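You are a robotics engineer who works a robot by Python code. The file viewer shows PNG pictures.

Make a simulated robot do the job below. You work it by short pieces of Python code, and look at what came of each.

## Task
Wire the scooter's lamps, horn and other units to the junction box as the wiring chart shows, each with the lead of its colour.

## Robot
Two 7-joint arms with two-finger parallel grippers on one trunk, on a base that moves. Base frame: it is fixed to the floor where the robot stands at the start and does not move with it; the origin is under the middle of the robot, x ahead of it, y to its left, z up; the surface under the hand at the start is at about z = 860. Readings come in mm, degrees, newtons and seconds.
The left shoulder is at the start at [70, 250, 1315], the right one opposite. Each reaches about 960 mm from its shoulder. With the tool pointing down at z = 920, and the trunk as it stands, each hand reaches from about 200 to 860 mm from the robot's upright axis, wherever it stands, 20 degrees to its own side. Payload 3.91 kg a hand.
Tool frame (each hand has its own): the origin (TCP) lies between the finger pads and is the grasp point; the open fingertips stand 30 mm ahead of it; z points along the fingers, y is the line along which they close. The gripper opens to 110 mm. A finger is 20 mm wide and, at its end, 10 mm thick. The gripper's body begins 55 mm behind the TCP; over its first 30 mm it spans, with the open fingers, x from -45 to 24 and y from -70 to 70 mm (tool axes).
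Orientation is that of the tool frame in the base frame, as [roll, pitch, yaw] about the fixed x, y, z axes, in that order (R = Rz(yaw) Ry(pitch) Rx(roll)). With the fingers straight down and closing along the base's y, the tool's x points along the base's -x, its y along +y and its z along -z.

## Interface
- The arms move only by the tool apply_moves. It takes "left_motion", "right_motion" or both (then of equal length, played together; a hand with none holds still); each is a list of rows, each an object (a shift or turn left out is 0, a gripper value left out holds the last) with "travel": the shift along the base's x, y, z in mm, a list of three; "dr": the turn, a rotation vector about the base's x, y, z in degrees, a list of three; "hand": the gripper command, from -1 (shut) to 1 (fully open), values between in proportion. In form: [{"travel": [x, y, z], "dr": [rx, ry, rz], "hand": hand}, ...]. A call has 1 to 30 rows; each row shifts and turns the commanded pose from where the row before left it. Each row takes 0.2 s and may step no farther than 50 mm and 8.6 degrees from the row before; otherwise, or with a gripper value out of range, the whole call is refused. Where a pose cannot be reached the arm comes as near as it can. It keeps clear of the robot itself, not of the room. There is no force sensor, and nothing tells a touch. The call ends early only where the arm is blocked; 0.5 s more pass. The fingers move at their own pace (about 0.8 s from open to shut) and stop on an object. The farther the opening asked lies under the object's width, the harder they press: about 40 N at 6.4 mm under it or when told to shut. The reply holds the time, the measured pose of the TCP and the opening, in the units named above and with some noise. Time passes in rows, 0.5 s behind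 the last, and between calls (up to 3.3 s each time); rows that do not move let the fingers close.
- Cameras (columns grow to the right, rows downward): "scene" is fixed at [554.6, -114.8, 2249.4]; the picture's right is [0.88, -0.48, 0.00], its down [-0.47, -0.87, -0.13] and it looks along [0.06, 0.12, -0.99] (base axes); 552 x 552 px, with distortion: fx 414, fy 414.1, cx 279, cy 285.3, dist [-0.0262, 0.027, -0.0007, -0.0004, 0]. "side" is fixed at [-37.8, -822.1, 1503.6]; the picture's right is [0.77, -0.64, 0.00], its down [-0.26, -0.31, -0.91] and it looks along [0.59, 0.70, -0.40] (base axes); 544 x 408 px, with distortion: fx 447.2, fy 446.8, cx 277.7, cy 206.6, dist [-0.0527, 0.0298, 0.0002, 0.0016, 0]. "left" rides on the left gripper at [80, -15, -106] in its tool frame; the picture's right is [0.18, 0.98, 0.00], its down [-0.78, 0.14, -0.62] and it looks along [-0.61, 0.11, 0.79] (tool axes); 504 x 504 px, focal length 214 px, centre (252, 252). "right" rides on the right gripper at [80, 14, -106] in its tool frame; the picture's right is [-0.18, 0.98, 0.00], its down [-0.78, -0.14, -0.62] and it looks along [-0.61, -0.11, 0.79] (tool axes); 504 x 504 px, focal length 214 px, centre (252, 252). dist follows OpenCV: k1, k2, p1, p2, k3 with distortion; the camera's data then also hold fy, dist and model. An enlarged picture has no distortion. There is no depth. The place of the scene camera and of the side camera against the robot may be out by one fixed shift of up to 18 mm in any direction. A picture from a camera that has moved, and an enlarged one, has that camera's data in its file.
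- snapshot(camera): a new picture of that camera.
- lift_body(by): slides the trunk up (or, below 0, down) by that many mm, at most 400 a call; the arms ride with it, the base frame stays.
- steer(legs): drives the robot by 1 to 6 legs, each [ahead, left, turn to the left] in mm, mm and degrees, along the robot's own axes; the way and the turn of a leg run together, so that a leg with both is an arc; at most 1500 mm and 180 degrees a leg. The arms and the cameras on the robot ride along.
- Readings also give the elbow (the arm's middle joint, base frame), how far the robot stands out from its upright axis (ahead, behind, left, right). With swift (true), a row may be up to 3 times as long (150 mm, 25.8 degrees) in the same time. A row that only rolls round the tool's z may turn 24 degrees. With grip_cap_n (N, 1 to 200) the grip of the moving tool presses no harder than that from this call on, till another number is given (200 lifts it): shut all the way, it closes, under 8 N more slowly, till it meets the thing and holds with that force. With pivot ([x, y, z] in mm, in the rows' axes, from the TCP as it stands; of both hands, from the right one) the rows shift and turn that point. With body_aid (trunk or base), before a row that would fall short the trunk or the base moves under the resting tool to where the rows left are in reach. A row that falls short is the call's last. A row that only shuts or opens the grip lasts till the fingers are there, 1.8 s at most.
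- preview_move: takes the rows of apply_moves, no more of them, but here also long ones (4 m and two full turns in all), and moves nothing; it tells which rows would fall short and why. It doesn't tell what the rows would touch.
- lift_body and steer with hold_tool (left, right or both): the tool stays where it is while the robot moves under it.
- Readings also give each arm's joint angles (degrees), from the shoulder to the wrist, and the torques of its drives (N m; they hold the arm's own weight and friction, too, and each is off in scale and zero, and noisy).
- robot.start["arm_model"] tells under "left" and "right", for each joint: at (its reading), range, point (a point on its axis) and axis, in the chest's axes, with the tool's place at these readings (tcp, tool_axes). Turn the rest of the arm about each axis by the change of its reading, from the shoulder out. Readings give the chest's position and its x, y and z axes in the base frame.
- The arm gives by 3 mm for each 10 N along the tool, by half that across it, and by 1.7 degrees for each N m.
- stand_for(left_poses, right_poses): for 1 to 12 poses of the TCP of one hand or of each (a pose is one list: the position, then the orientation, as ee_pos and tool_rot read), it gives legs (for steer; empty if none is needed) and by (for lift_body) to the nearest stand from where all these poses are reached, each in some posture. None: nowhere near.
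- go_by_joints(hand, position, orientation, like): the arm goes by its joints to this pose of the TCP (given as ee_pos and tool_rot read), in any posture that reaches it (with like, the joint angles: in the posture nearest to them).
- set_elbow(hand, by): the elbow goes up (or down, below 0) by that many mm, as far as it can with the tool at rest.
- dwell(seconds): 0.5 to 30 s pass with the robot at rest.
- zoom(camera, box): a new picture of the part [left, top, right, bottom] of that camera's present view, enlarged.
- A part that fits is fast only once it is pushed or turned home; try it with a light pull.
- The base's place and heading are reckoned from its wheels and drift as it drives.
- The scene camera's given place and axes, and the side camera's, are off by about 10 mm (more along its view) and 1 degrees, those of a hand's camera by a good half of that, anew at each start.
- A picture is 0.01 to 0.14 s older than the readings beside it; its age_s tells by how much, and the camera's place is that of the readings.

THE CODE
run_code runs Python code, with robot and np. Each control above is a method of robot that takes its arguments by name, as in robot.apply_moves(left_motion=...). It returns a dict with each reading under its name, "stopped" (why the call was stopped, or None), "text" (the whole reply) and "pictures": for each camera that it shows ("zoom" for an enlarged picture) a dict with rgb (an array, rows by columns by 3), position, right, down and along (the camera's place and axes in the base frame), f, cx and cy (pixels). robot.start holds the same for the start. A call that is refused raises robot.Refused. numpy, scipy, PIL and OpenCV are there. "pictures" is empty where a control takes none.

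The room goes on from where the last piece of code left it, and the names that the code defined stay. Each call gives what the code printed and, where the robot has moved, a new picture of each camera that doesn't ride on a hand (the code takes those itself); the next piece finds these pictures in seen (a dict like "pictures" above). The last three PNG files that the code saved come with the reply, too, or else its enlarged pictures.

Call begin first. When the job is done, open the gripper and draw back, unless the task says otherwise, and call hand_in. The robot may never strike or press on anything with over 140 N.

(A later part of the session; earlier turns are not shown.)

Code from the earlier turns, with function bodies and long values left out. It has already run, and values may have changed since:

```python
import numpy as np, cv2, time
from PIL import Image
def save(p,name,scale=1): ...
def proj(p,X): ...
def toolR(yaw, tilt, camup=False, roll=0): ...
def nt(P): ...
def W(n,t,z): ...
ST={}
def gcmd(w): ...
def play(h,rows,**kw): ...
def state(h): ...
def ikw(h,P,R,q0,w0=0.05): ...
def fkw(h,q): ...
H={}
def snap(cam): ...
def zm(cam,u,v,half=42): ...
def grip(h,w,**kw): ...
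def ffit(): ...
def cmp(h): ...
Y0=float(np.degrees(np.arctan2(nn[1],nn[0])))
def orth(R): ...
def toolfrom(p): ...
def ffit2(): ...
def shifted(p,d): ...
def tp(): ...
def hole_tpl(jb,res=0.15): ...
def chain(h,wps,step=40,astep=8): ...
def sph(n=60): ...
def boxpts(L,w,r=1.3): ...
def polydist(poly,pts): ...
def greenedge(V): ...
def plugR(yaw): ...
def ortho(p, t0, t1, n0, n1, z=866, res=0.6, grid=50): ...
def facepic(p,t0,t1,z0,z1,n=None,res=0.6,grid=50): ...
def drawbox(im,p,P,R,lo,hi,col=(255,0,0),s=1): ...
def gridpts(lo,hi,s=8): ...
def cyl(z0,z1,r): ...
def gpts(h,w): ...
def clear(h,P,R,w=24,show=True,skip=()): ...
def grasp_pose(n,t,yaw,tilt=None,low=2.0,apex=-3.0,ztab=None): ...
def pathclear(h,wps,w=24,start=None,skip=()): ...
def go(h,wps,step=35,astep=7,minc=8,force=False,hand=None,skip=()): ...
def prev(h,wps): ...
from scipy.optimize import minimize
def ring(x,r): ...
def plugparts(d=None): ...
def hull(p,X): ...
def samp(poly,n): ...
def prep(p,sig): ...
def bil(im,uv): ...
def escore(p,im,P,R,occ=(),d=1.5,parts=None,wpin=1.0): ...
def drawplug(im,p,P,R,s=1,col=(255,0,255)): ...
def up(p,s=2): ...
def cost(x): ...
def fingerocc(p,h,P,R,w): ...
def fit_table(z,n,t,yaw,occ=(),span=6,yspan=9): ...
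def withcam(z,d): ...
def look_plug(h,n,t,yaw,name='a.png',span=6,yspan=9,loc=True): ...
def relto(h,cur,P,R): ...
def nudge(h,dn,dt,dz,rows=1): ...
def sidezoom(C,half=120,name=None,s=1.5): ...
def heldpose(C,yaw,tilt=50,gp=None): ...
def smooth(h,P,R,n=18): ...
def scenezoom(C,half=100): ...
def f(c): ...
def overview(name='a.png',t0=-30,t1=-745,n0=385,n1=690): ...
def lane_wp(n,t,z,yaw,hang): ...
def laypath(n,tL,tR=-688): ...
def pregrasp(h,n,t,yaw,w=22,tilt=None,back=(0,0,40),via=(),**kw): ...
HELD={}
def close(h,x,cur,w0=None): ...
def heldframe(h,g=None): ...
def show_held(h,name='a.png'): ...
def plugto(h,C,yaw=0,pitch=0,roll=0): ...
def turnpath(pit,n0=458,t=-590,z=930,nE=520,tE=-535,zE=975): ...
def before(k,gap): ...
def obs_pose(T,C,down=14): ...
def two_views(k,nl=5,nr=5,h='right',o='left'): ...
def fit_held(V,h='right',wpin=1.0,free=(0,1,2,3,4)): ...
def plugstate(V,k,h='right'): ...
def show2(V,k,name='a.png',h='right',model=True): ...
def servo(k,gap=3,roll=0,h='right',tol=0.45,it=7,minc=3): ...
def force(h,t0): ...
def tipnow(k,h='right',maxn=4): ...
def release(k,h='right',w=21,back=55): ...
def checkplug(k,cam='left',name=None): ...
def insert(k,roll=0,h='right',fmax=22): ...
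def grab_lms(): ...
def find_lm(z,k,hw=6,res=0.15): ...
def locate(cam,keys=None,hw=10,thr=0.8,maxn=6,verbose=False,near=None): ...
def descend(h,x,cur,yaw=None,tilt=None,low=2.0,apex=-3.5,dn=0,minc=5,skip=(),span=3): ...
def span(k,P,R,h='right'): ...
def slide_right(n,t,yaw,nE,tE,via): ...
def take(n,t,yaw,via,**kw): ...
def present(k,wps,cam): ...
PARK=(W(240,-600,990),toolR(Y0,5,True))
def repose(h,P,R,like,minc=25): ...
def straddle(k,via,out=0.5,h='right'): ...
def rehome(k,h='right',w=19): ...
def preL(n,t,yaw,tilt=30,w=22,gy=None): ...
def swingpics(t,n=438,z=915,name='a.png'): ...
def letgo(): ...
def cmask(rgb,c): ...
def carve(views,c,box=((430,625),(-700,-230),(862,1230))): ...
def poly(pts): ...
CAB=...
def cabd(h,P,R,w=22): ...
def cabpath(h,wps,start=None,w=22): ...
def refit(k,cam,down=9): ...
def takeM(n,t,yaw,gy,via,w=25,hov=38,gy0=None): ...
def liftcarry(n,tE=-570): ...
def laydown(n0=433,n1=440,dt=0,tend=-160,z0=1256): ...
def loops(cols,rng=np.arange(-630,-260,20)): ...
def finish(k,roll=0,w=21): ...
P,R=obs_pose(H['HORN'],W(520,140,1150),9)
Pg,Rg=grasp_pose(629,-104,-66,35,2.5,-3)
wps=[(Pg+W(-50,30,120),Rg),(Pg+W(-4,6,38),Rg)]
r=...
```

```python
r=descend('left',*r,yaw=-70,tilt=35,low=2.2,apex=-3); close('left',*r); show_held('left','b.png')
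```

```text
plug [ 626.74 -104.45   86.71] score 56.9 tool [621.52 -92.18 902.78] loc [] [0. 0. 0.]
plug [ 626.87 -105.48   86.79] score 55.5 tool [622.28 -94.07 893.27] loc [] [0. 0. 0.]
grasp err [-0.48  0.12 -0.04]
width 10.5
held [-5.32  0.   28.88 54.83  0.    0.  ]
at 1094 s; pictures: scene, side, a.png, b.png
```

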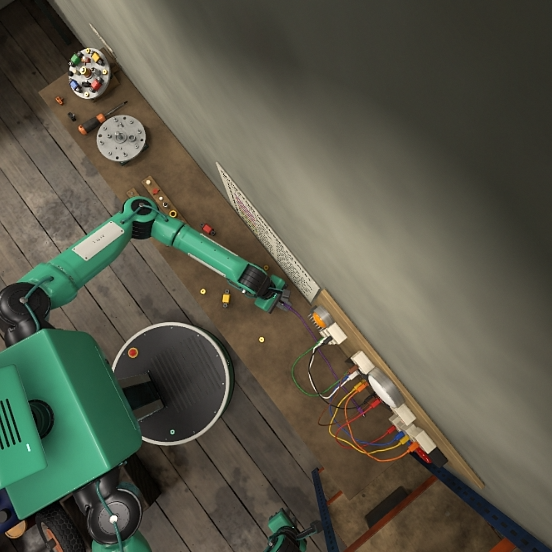

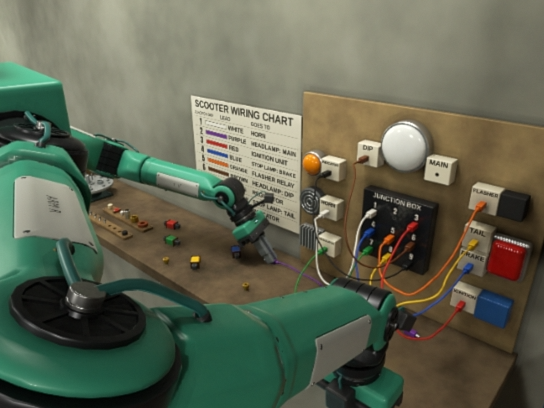

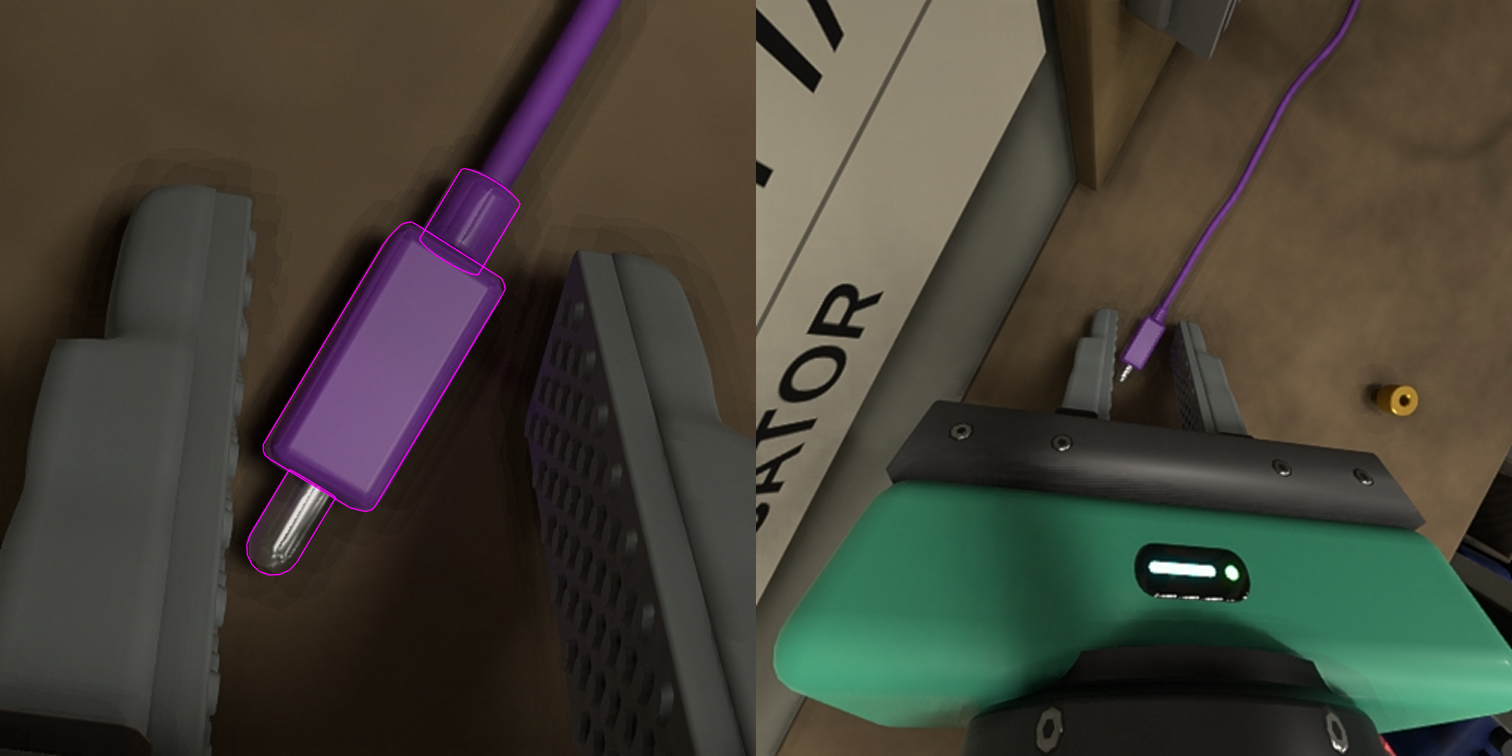

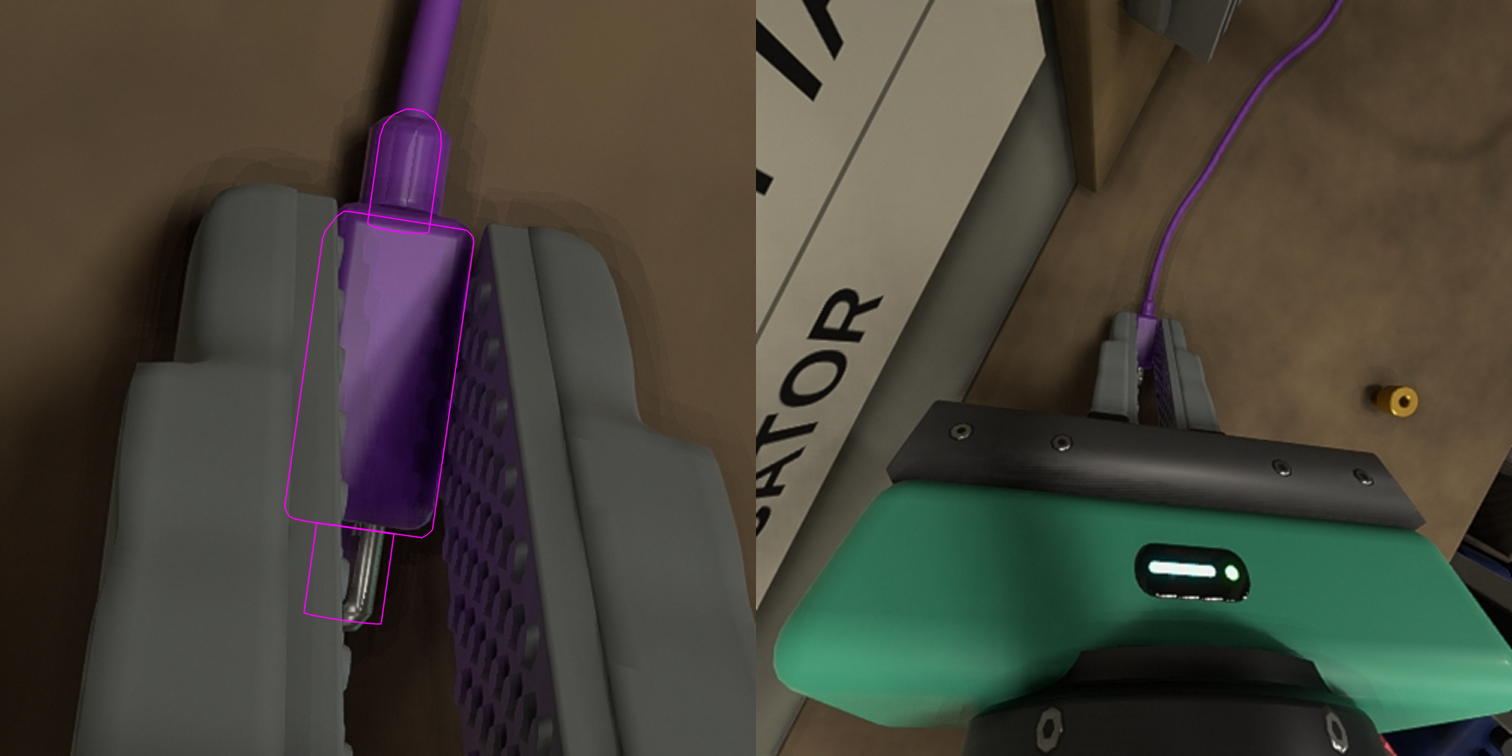

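```python
wps=[plugto('left',W(616,-98,910),-71),plugto('left',W(592,-50,968),-78),plugto('left',W(572,30,1015),-86),plugto('left',W(562,90,1060),-89,-3),plugto('left',W(558,140,1100),-90,-5)]
print(go('left',wps,step=14)); overview('c.png')
```

```text
err [-0.8  2.2  3.6]
True
at 1100 s; pictures: scene, side, c.png
```

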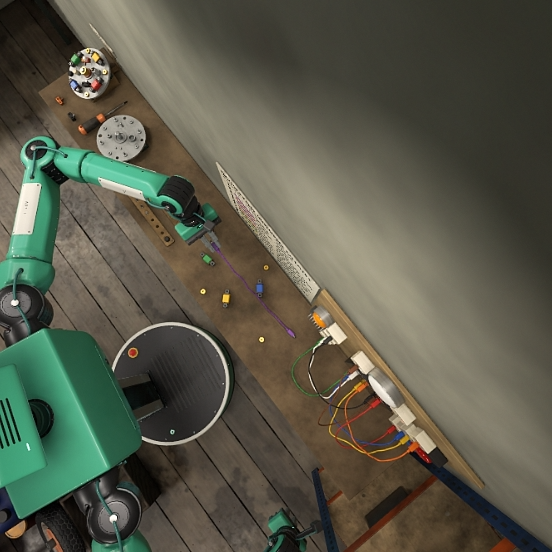

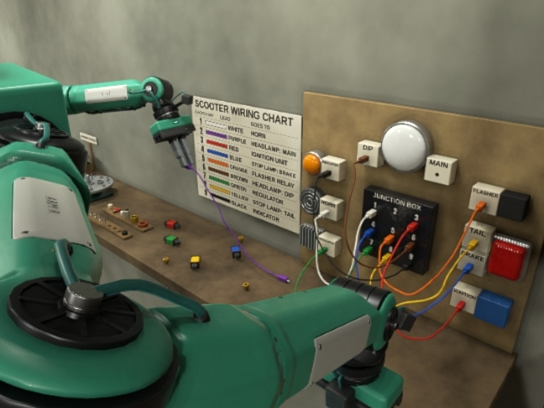

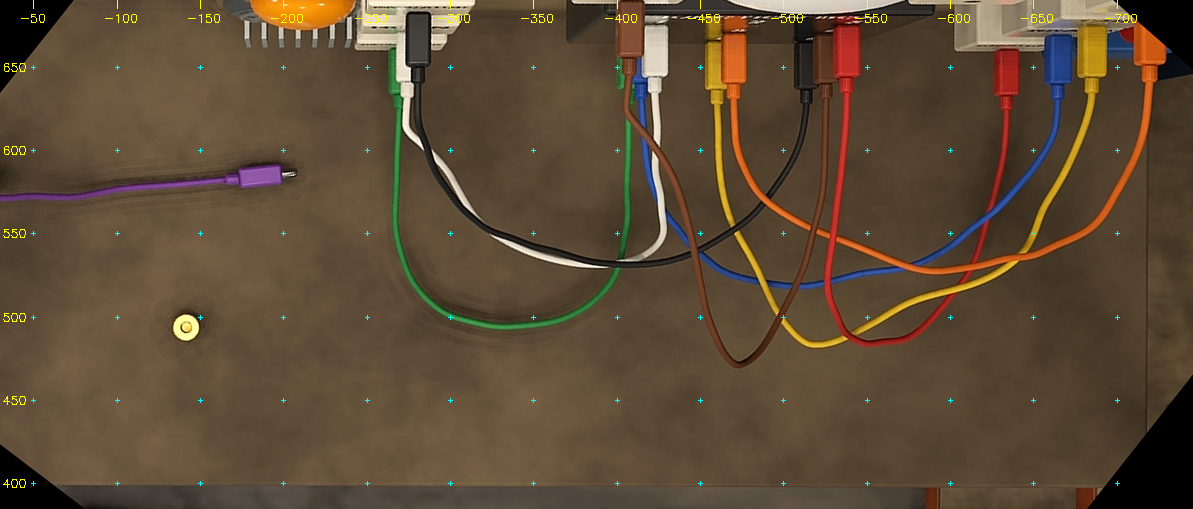

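```python
print(liftcarry(578,tE=-565))
```

```text
left nt [ 433.6 -540.8 1329.5] rot [-179.2  -70.2  -81.9] w 10.4 q [  90.  -23.  -76.   62. -103.   32.    7.] elb [ 433.    7. 1319.] chest [2.3, -3.9, 1315.0]
True
at 1135 s; pictures: scene, side, a.png
```

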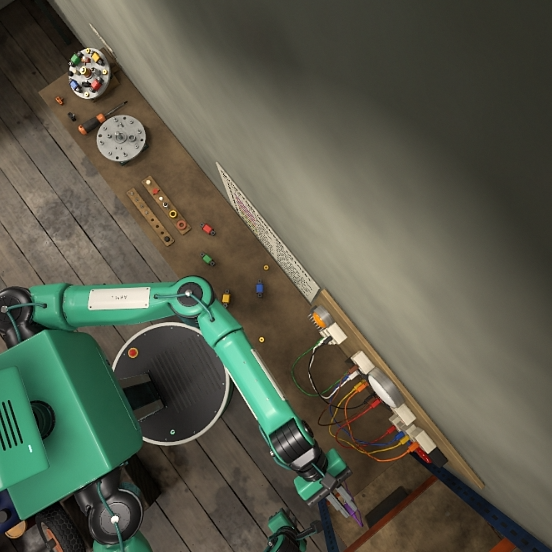

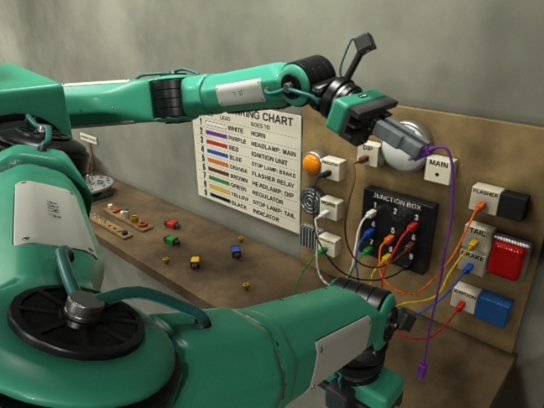

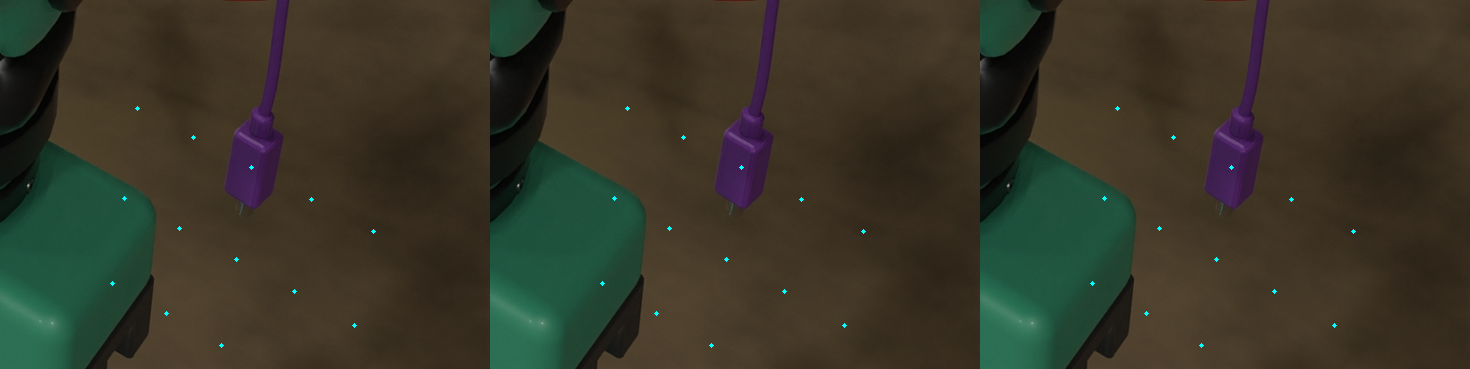

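```python
def laydown2(n0,n1,dt,z0,tend=-163):
    if not smooth('left',*plugto('left',W(n0,-555+dt,z0),-90,35),n=12): return False
    path=[(-500,z0-9,31),(-435,z0-42,23),(-350,z0-120,12),(-272,1018,4),(-208,925,0),(-174,888,0)]
    wps=[plugto('left',W(n0+(n1-n0)*i/5,t+dt,z),-90,p) for i,(t,z,p) in enumerate(path)]
    if not go('left',wps,step=24): return False
    if not go('left',[plugto('left',W(n1,tend+dt,872),-90,0)],step=10): return False
    p=snap('left'); P,R=toolfrom(p); c=P+R@heldframe('left')[0]; print(nt(c)); nudge('left',0,0,868.5-c[2]); return True
print(laydown2(434,438,-10,1255)); overview('a.png')
```

```text
[ 439.38 -173.79  873.08]
True
at 1145 s; pictures: scene, side, a.png
```

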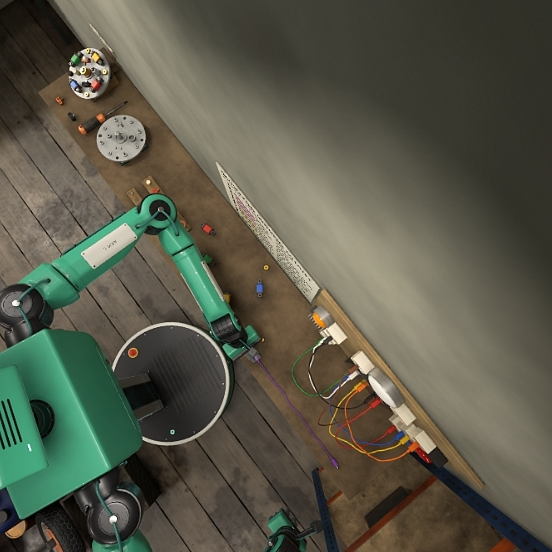

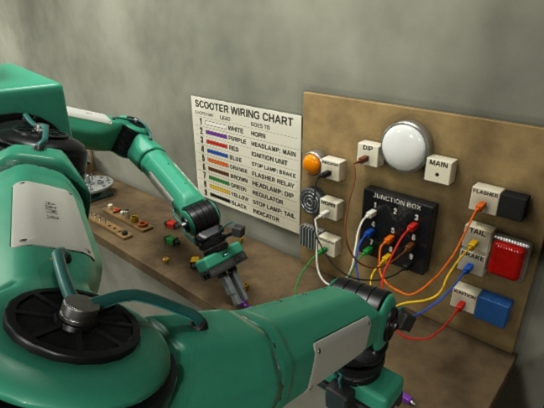

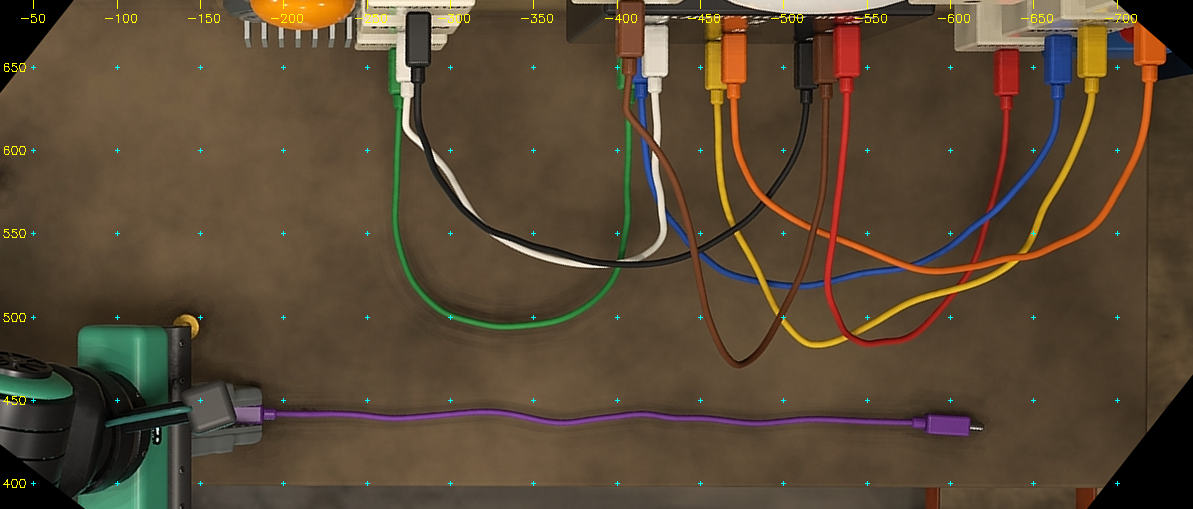

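```python
letgo(); P,R=obs_pose(W(560,-450,1090),W(480,40,1170),5); print(go('left',[(P,R)]))
CAB['black']=poly([(618,-484,1000),(570,-478,995),(540,-440,988),(533,-395,992),(542,-335,1020),(565,-288,1080),(590,-268,1140),(618,-266,1154)])
Rb=toolR(Y0,40,True)
wps=[(W(370,-540,1170),toolR(Y0+5,28,True)),(W(465,-455,1195),Rb),(W(503,-440,1130),Rb)]
print(cabpath('right',wps,w=4))
grip('right',4)
print(go('right',wps)); state('right'); save(snap('left'),'a.png',1.5); save(snap('right'),'b.png',1.5)
```

```text
True
True
err [-0.2 -1.8  5.4]
True
[(145, 'fing', 'brown'), (59, 'fing', 'brown'), (14, 'fing', 'brown')]
err [-5.2 -1.2 -0.4]
True
right nt [ 497.8 -441.2 1129.6] rot [179.8 -40.    9. ] w 3.7 q [  80.   77.  -86.  125. -125.   57.   49.] elb [  69. -658. 1300.] chest [5.0, -1.4, 1321.9]
at 1156 s; pictures: scene, side, a.png, b.png
```

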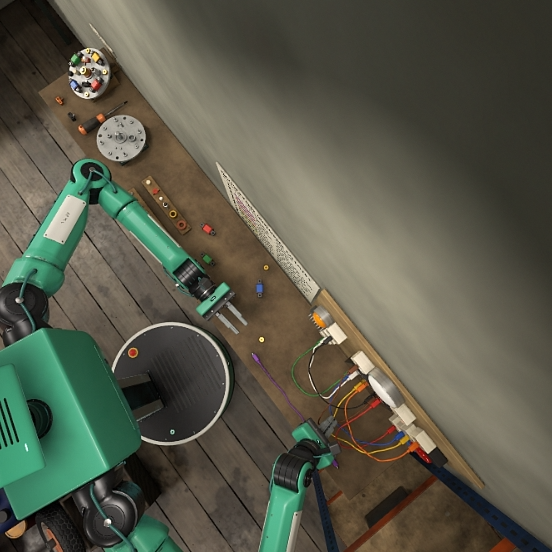

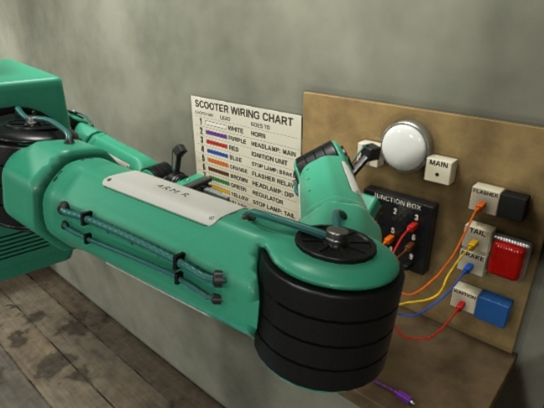

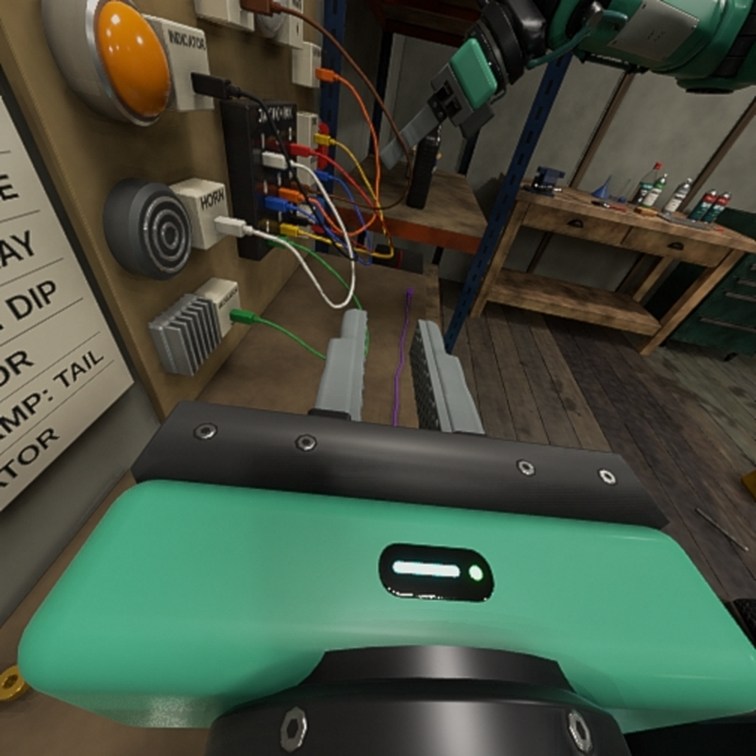

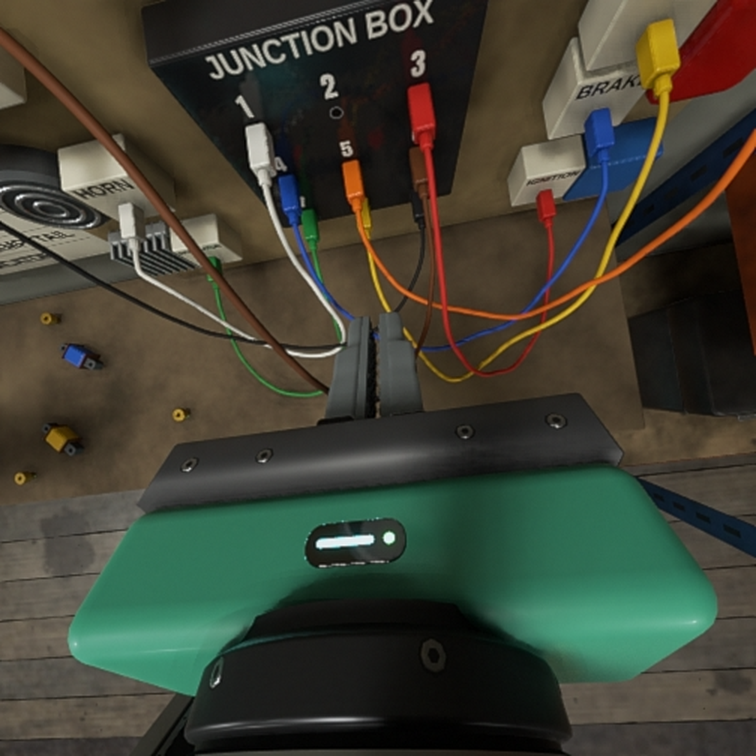

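```python
wps=[(W(508,-395,1112),Rb),(W(514,-345,1088),Rb)]
print(go('right',wps,step=8)); robot.dwell(seconds=1); a=snap('left'); a2=snap('right')
print(go('right',[(W(510,-400,1120),Rb),(W(500,-450,1160),Rb),(W(400,-540,1190),toolR(Y0+5,30,True))],step=18)); b=snap('left')
Image.fromarray(np.hstack([up(a,1.2),up(a2,1.2),up(b,1.2)])).save('b.png'); overview('a.png')
```

```text
True
True
at 1164 s; pictures: scene, side, b.png, a.png
```

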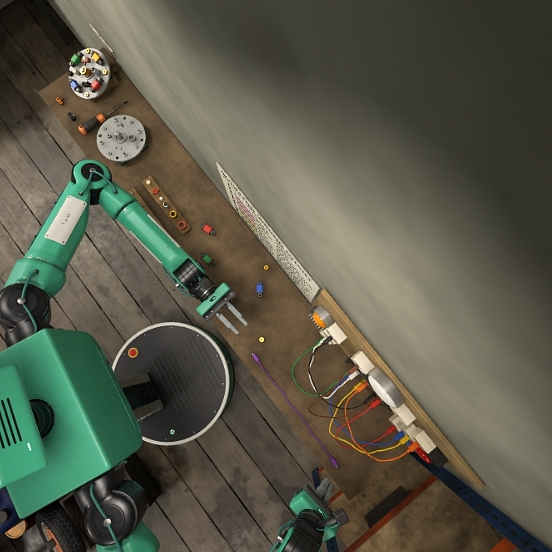

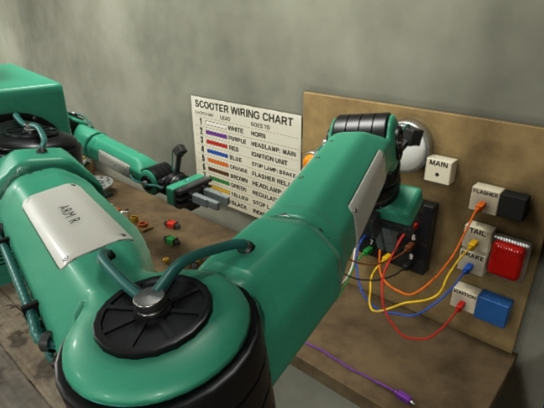

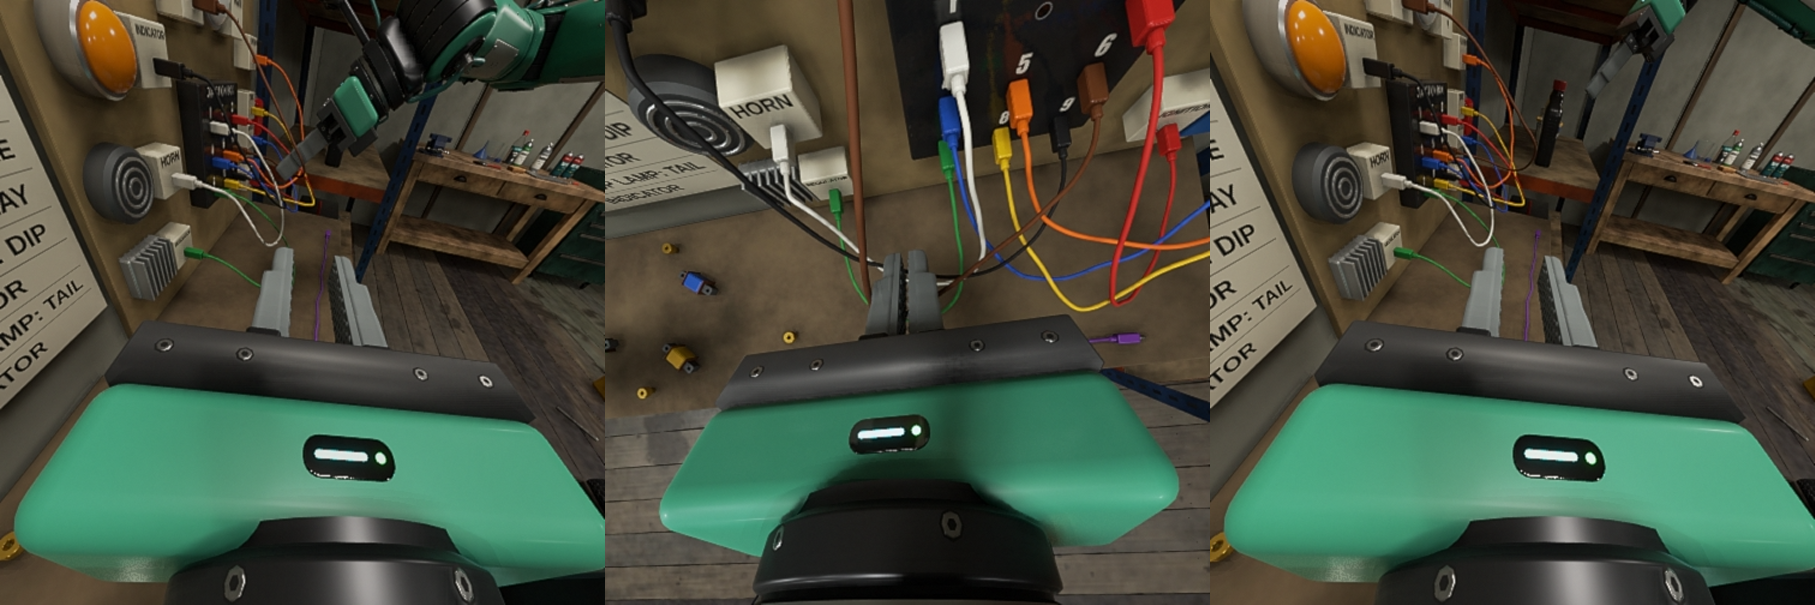

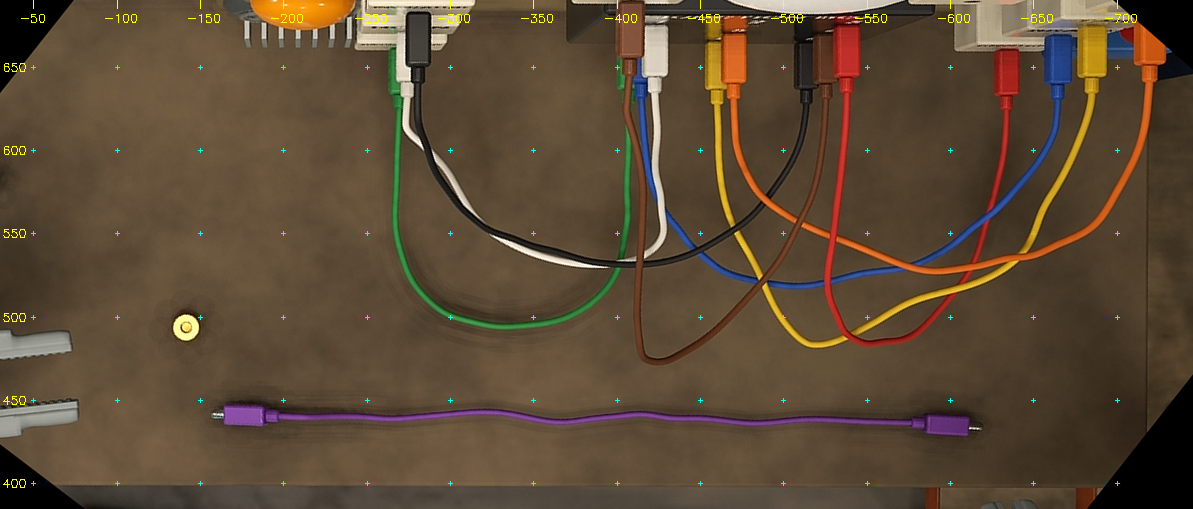

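```python
CAB['brown']=poly([(618,-484,1046),(570,-478,1040),(525,-450,1045),(490,-410,1062),(480,-380,1085),(500,-370,1120),(550,-370,1168),(595,-361,1203),(618,-359,1209)])
P,R=obs_pose(H['J2'],W(540,110,1180),9); print(go('left',[(P,R)]))
grip('right',25)
via=[(W(370,-430,1140),toolR(Y0+45,36,True)),(W(400,-270,1020),toolR(Y0+75,48,True))]
ok=takeM(441,-177,90,81,via,w=25); print(ok)
wps=[plugto('right',W(438,-200,925),74),plugto('right',W(425,-310,1030),62),plugto('right',W(420,-420,1130),45),plugto('right',W(478,-472,1170),18),plugto('right',W(550,-458,1150),3),plugto('right',W(595,-442,1113),0)]
c=cabpath('right',wps+[plugto('right',before('J2',18)),plugto('right',before('J2',-10))],w=11); print(c, pathclear('right',wps,11))
q=np.array(ST['right_joint angles'])
for P,R in wps:
    q,e,m=ikw('right',P,R,q,0.2); print(q.round(0),round(e,1),round(m,1))
```

```text
True
[(97, 'fing', 'brown'), (46, 'body', 'brown'), (19, 'wrist', 'brown')]
right nt [ 439.3 -202.9  927.4] rot [-179.8  -49.9   89.8] w 24.6 q [ 62.  55. -97. 111. -71.  30. -61.] elb [ 191. -608. 1194.] chest [4.5, -0.1, 1313.5]
plug [ 439.11 -178.05   88.05] score 42.2 tool [ 438.09 -205.94  929.  ] loc [] [0. 0. 0.]
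plug [ 439.01 -177.46   87.95] score 42.7 tool [ 436.9  -197.89  902.83] loc [] [0. 0. 0.]
plug [ 439.67 -177.44   88.28] score 38.6 tool [ 436.35 -197.72  889.43] loc [] [0. 0. 0.]
grasp err [-0.18 -0.48 -0.32]
width 11.0
held [-4.39  0.   30.4  39.78  0.    0.  ]
True
[(31, 'wrist', 'brown'), (25, 'body', 'brown'), (37, 'body', 'brown'), (84, 'fing', 'brown'), (69, 'fing', 'brown'), (16, 'body', 'brown'), (6, 'body', 'brown'), (6, 'body', 'brown')] {'fing': (31.6, 'plugJ3'), 'body': (39.4, 'table'), 'wrist': (75.6, 'table'), 'cam': (62.5, 'lamp')}
[ 64.  59. -98. 115. -76.  26. -53.] 0.6 29.4
[ 70.  79. -92. 123. -68.  32. -50.] 0.2 20.6
[ 76.  95. -84. 125. -64.  39. -40.] 0.2 19.4
[ 80.  92. -80. 124. -96.  40.   8.] 1.6 19.6
[  77.   78.  -79.  121. -124.   48.   43.] 1.0 22.7
[  74.   70.  -80.  116. -134.   50.   51.] 0.3 28.3
at 1175 s; pictures: scene, side, b.png, a.png
```

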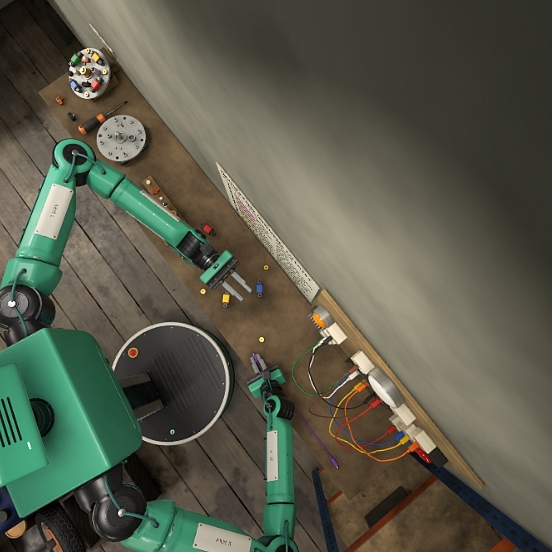

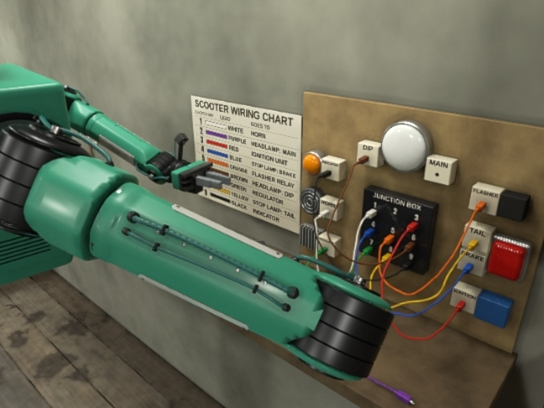

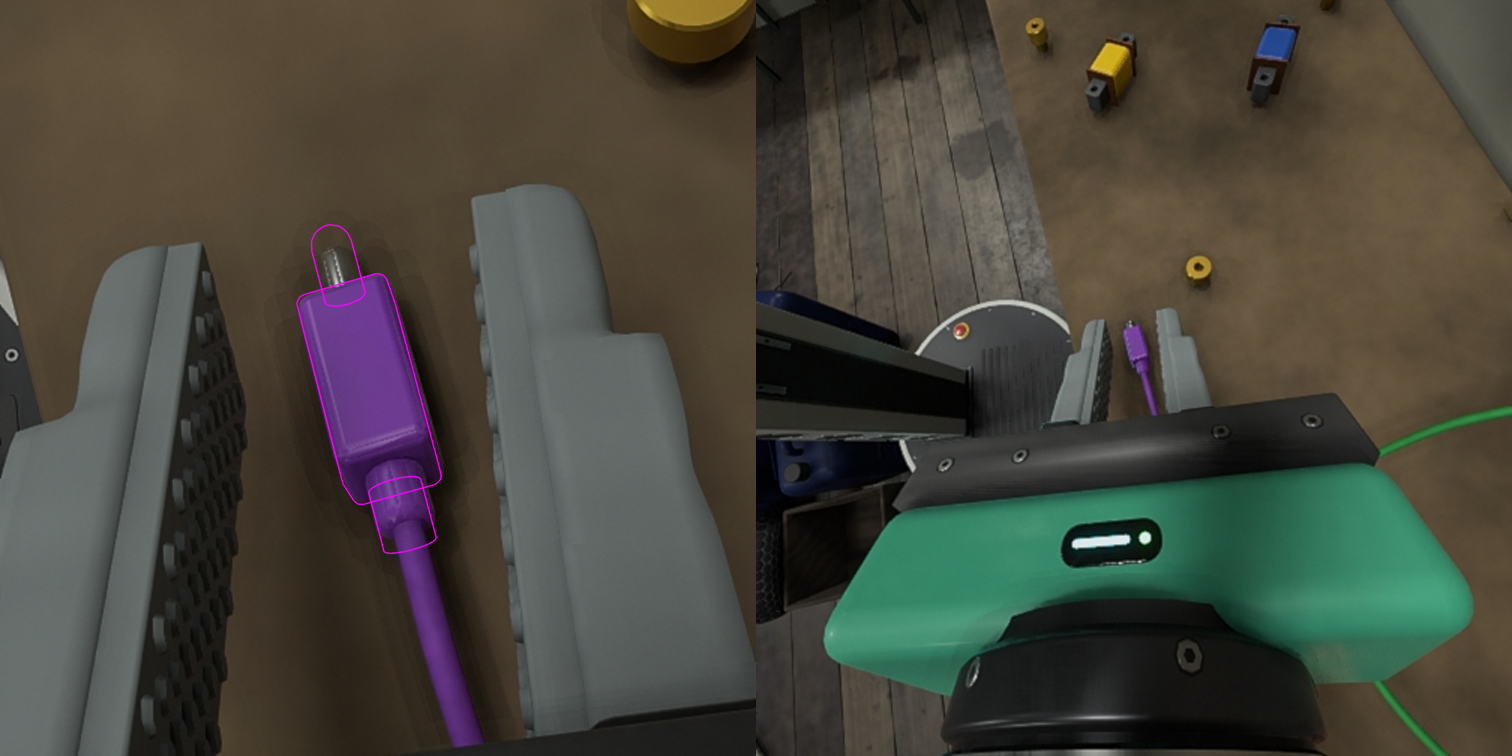

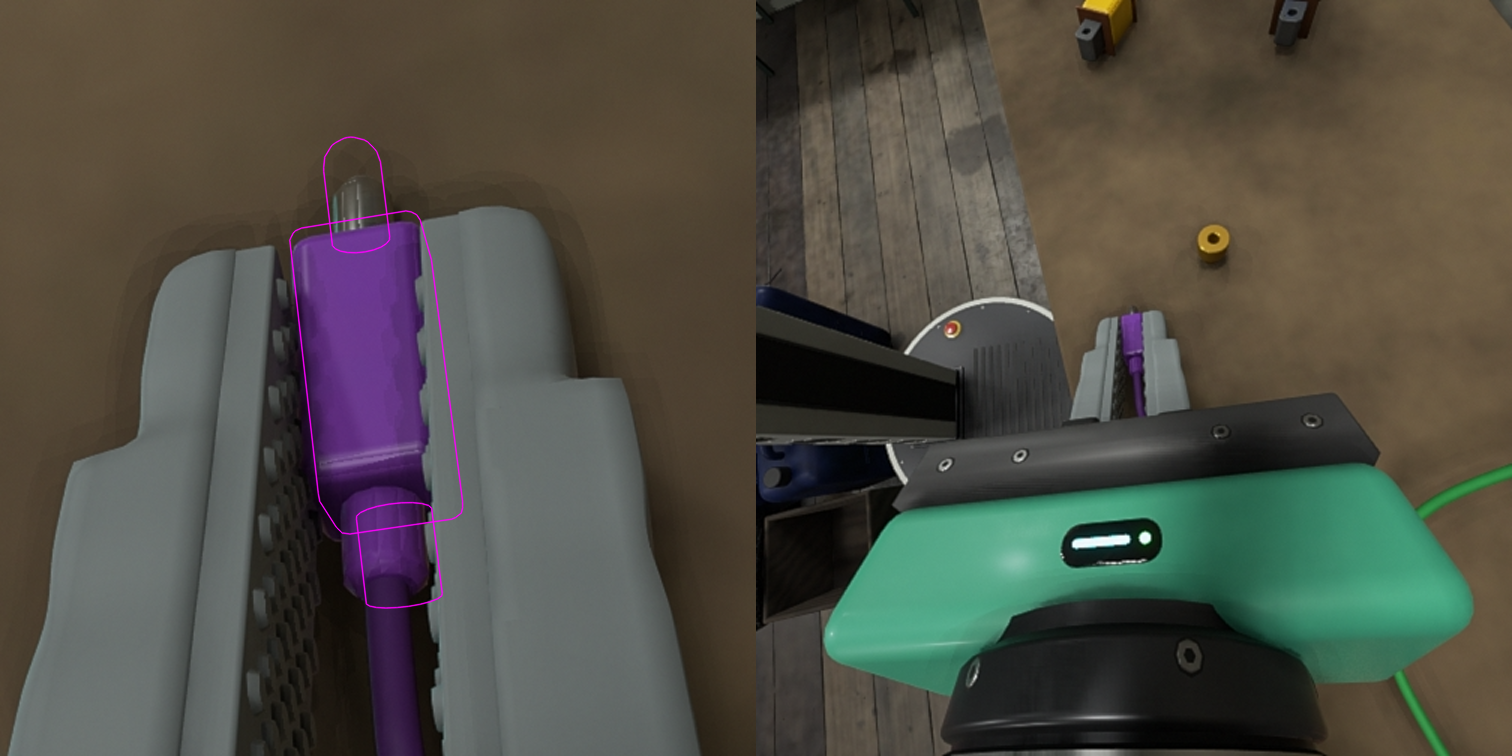

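```python
p=snap('right'); P,R=toolfrom(p); g,Rp=heldframe('right'); z=zm('right',*proj(p,P+R@g),46); P,R=toolfrom(z)
occ=fingerocc(z,'right',P,R,12); occ=occ[:2] if (z['position']-P)@R[:,1]>0 else occ[2:]
im=prep(z,1.2); g0=HELD['right'].copy(); res=[]
for pit in np.arange(14,46,4.):
    def cost(x):
        gg=g0.copy(); gg[[0,2,3]]=x[0],x[1],pit; g,Rp=heldframe('right',gg); return -escore(z,im,P+R@g,R@Rp,occ,2)+((x[1]-g0[2])/2)**2*.3
    s=min((minimize(cost,g0[[0,2]]+d,method='Nelder-Mead',options=dict(initial_simplex=g0[[0,2]]+d+np.array([[0,0],[.7,0],[0,.7]]))) for d in ([0,0],[1,-1],[-1,0],[1,-2])),key=lambda s:s.fun); res.append((s.fun,pit,s.x)); print(pit,s.x.round(1),round(-s.fun,1))
b=min(res,key=lambda r:r[0]); gg=g0.copy(); gg[[0,2,3]]=b[2][0],b[2][1],b[1]; g,Rp=heldframe('right',gg); I=up(z,1.5); drawplug(I,z,P+R@g,R@Rp,1.5); Image.fromarray(I).save('a.png'); print(gg)
```

```text
14.0 [-2.5 27.9] 23.4
18.0 [-2.5 27.1] 26.0
22.0 [-3.  27.2] 26.6
26.0 [-3.7 27.9] 24.0
30.0 [-4.1 28.4] 22.9
34.0 [-4.7 29.1] 23.3
38.0 [-5.  29.6] 22.9
42.0 [-5.4 30.4] 22.2
[-2.95  0.   27.25 22.    0.    0.  ]
at 1175 s; pictures: a.png
```

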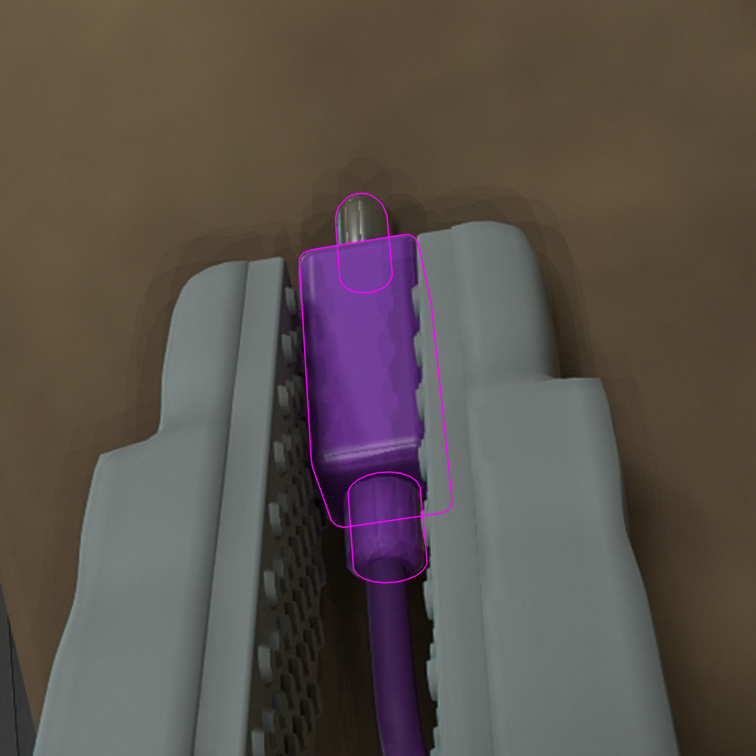

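```python
gg=np.array([-3.0,0,27.6,21.5,0,0]); p=snap('right'); cur=toolfrom(p); g,Rp=heldframe('right',gg); C=cur[0]+cur[1]@g; Rw=cur[1]@Rp; print(nt(C))
grip('right',22)
gn=np.array([-4.3,0,30.8,40.3,0,0]); g2,Rp2=heldframe('right',gn); Rt=Rw@Rp2.T; Pt=C-Rt@g2; print(nt(Pt)); clear('right',Pt,Rt,22)
for i in range(3):
    cur=toolfrom(snap('right')); e=np.linalg.norm(cur[0]-Pt); print(nt(cur[0]-Pt))
    if e<0.9: break
    go('right',[relto('right',cur,Pt,Rt)],step=5,astep=4,minc=4)
HELD['right']=gn.copy(); show_held('right','b.png')
play('right',[{'hand':gcmd(a)} for a in (18,14,10)]+[{'hand':-1}]*3); print(ST['right_gripper_width']); show_held('right','a.png')
```

```text
[ 439.2  -178.55  869.59]
[ 437.16 -190.73  898.13]
  clear {'fing': (29.5, 'spacer'), 'body': (59.0, 'table'), 'wrist': (106.0, 'table'), 'cam': (147.9, 'spacer')}
[-0.88 -6.54 -8.53]
[-0.81 -0.21 -1.3 ]
[ 0.05 -0.84  0.31]
10.5
at 1179 s; pictures: scene, side, b.png, a.png
```

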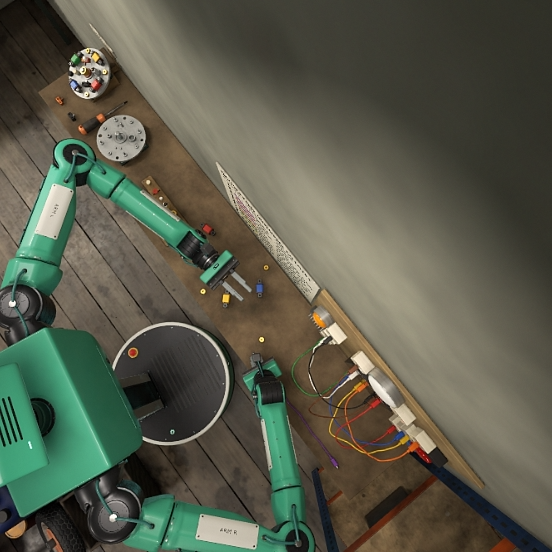

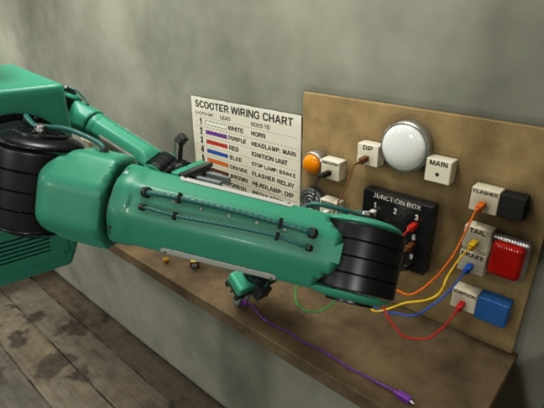

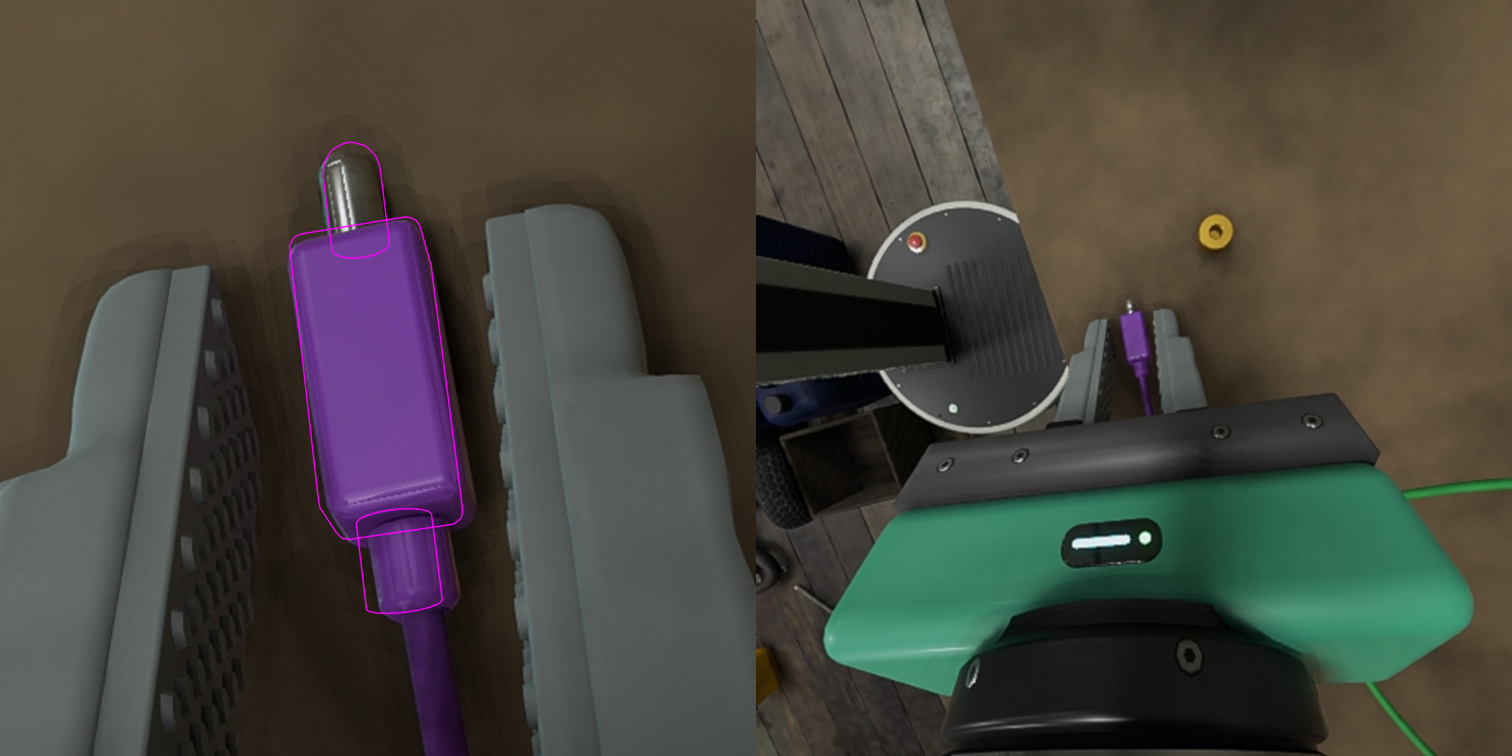

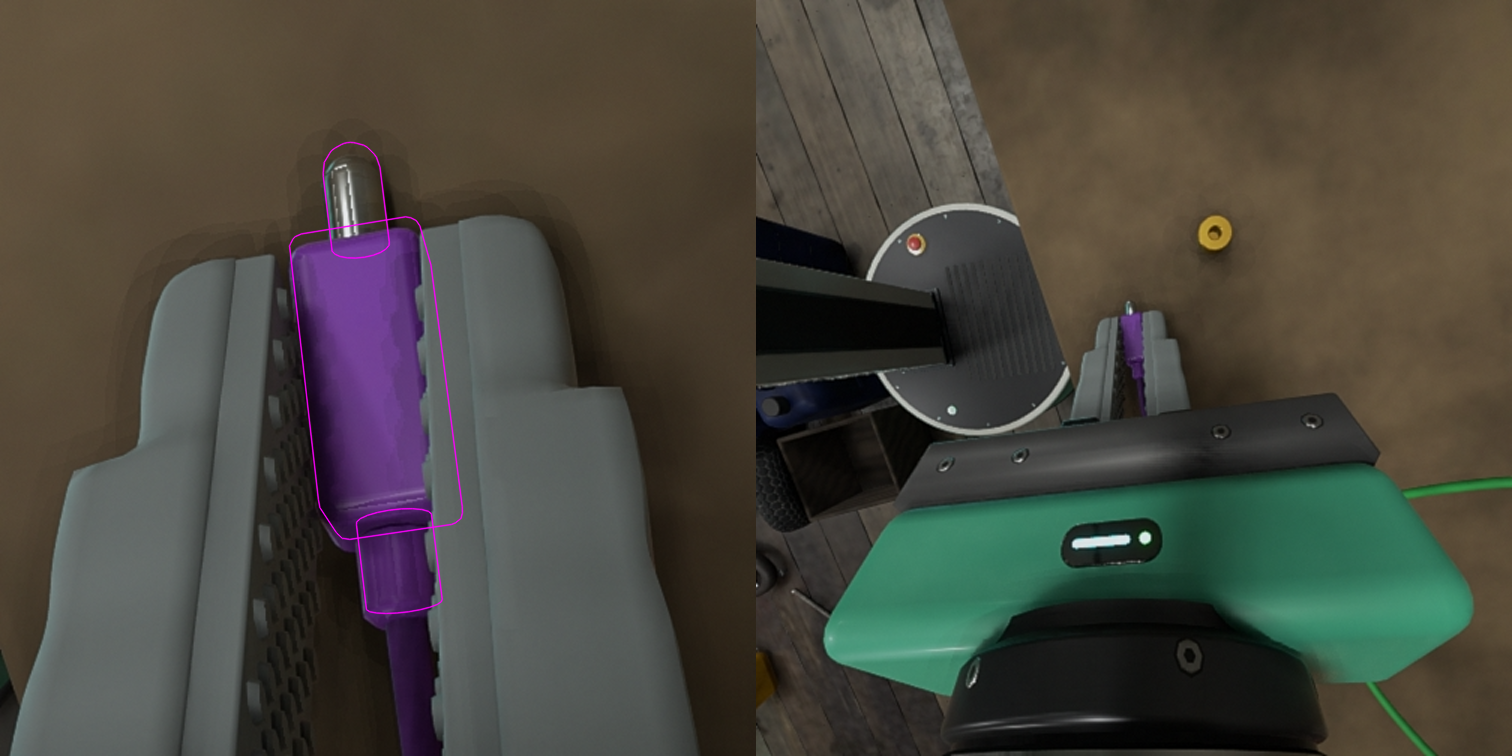

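```python
g,Rp=heldframe('right'); HELD['right'][:3]=g-Rp[:,0]*1.1
wps=[plugto('right',W(438,-200,925),74,-8),plugto('right',W(425,-310,1030),62),plugto('right',W(420,-420,1130),45),plugto('right',W(478,-472,1170),18),plugto('right',W(550,-458,1150),3),plugto('right',W(595,-444,1110),0)]
c=cabpath('right',wps,w=11); print(c)
print(present('J2',wps,W(555,0,1150))); overview('a.png')
```

```text
[(32, 'wrist', 'brown'), (25, 'body', 'brown'), (36, 'body', 'brown'), (83, 'fing', 'brown'), (68, 'fing', 'brown'), (17, 'body', 'brown')]
right nt [ 591.5 -432.4 1116.9] rot [179.4 -49.4   9.8] w 10.5 q [  80.   67.  -90.  114. -136.   48.   55.] elb [ 143. -643. 1286.] chest [4.7, -0.2, 1314.9]
True
left nt [ 552.2 -111.6 1076.4] rot [ -0.7 -88.1 109.1] w 23.9 q [  65.   39.  -96.  105. -120.  -17.    4.] elb [ 437.  424. 1177.] chest [4.6, -0.3, 1314.9]
held [-5.01  0.   29.96 40.3   0.    0.  ] -> [-4.68 -0.01 29.21 38.24  0.25  0.  ] 65.3
tip [-19.29   1.72   2.59] 0.3 -2.4 loc ['lJ2', 'lJ5', 'T1', 'lJ1', 'lJ3'] ['J2', 'lJ2', 'lJ5', 'T1', 'lJ1']
True
at 1189 s; pictures: scene, side, b.png, c.png, a.png
```

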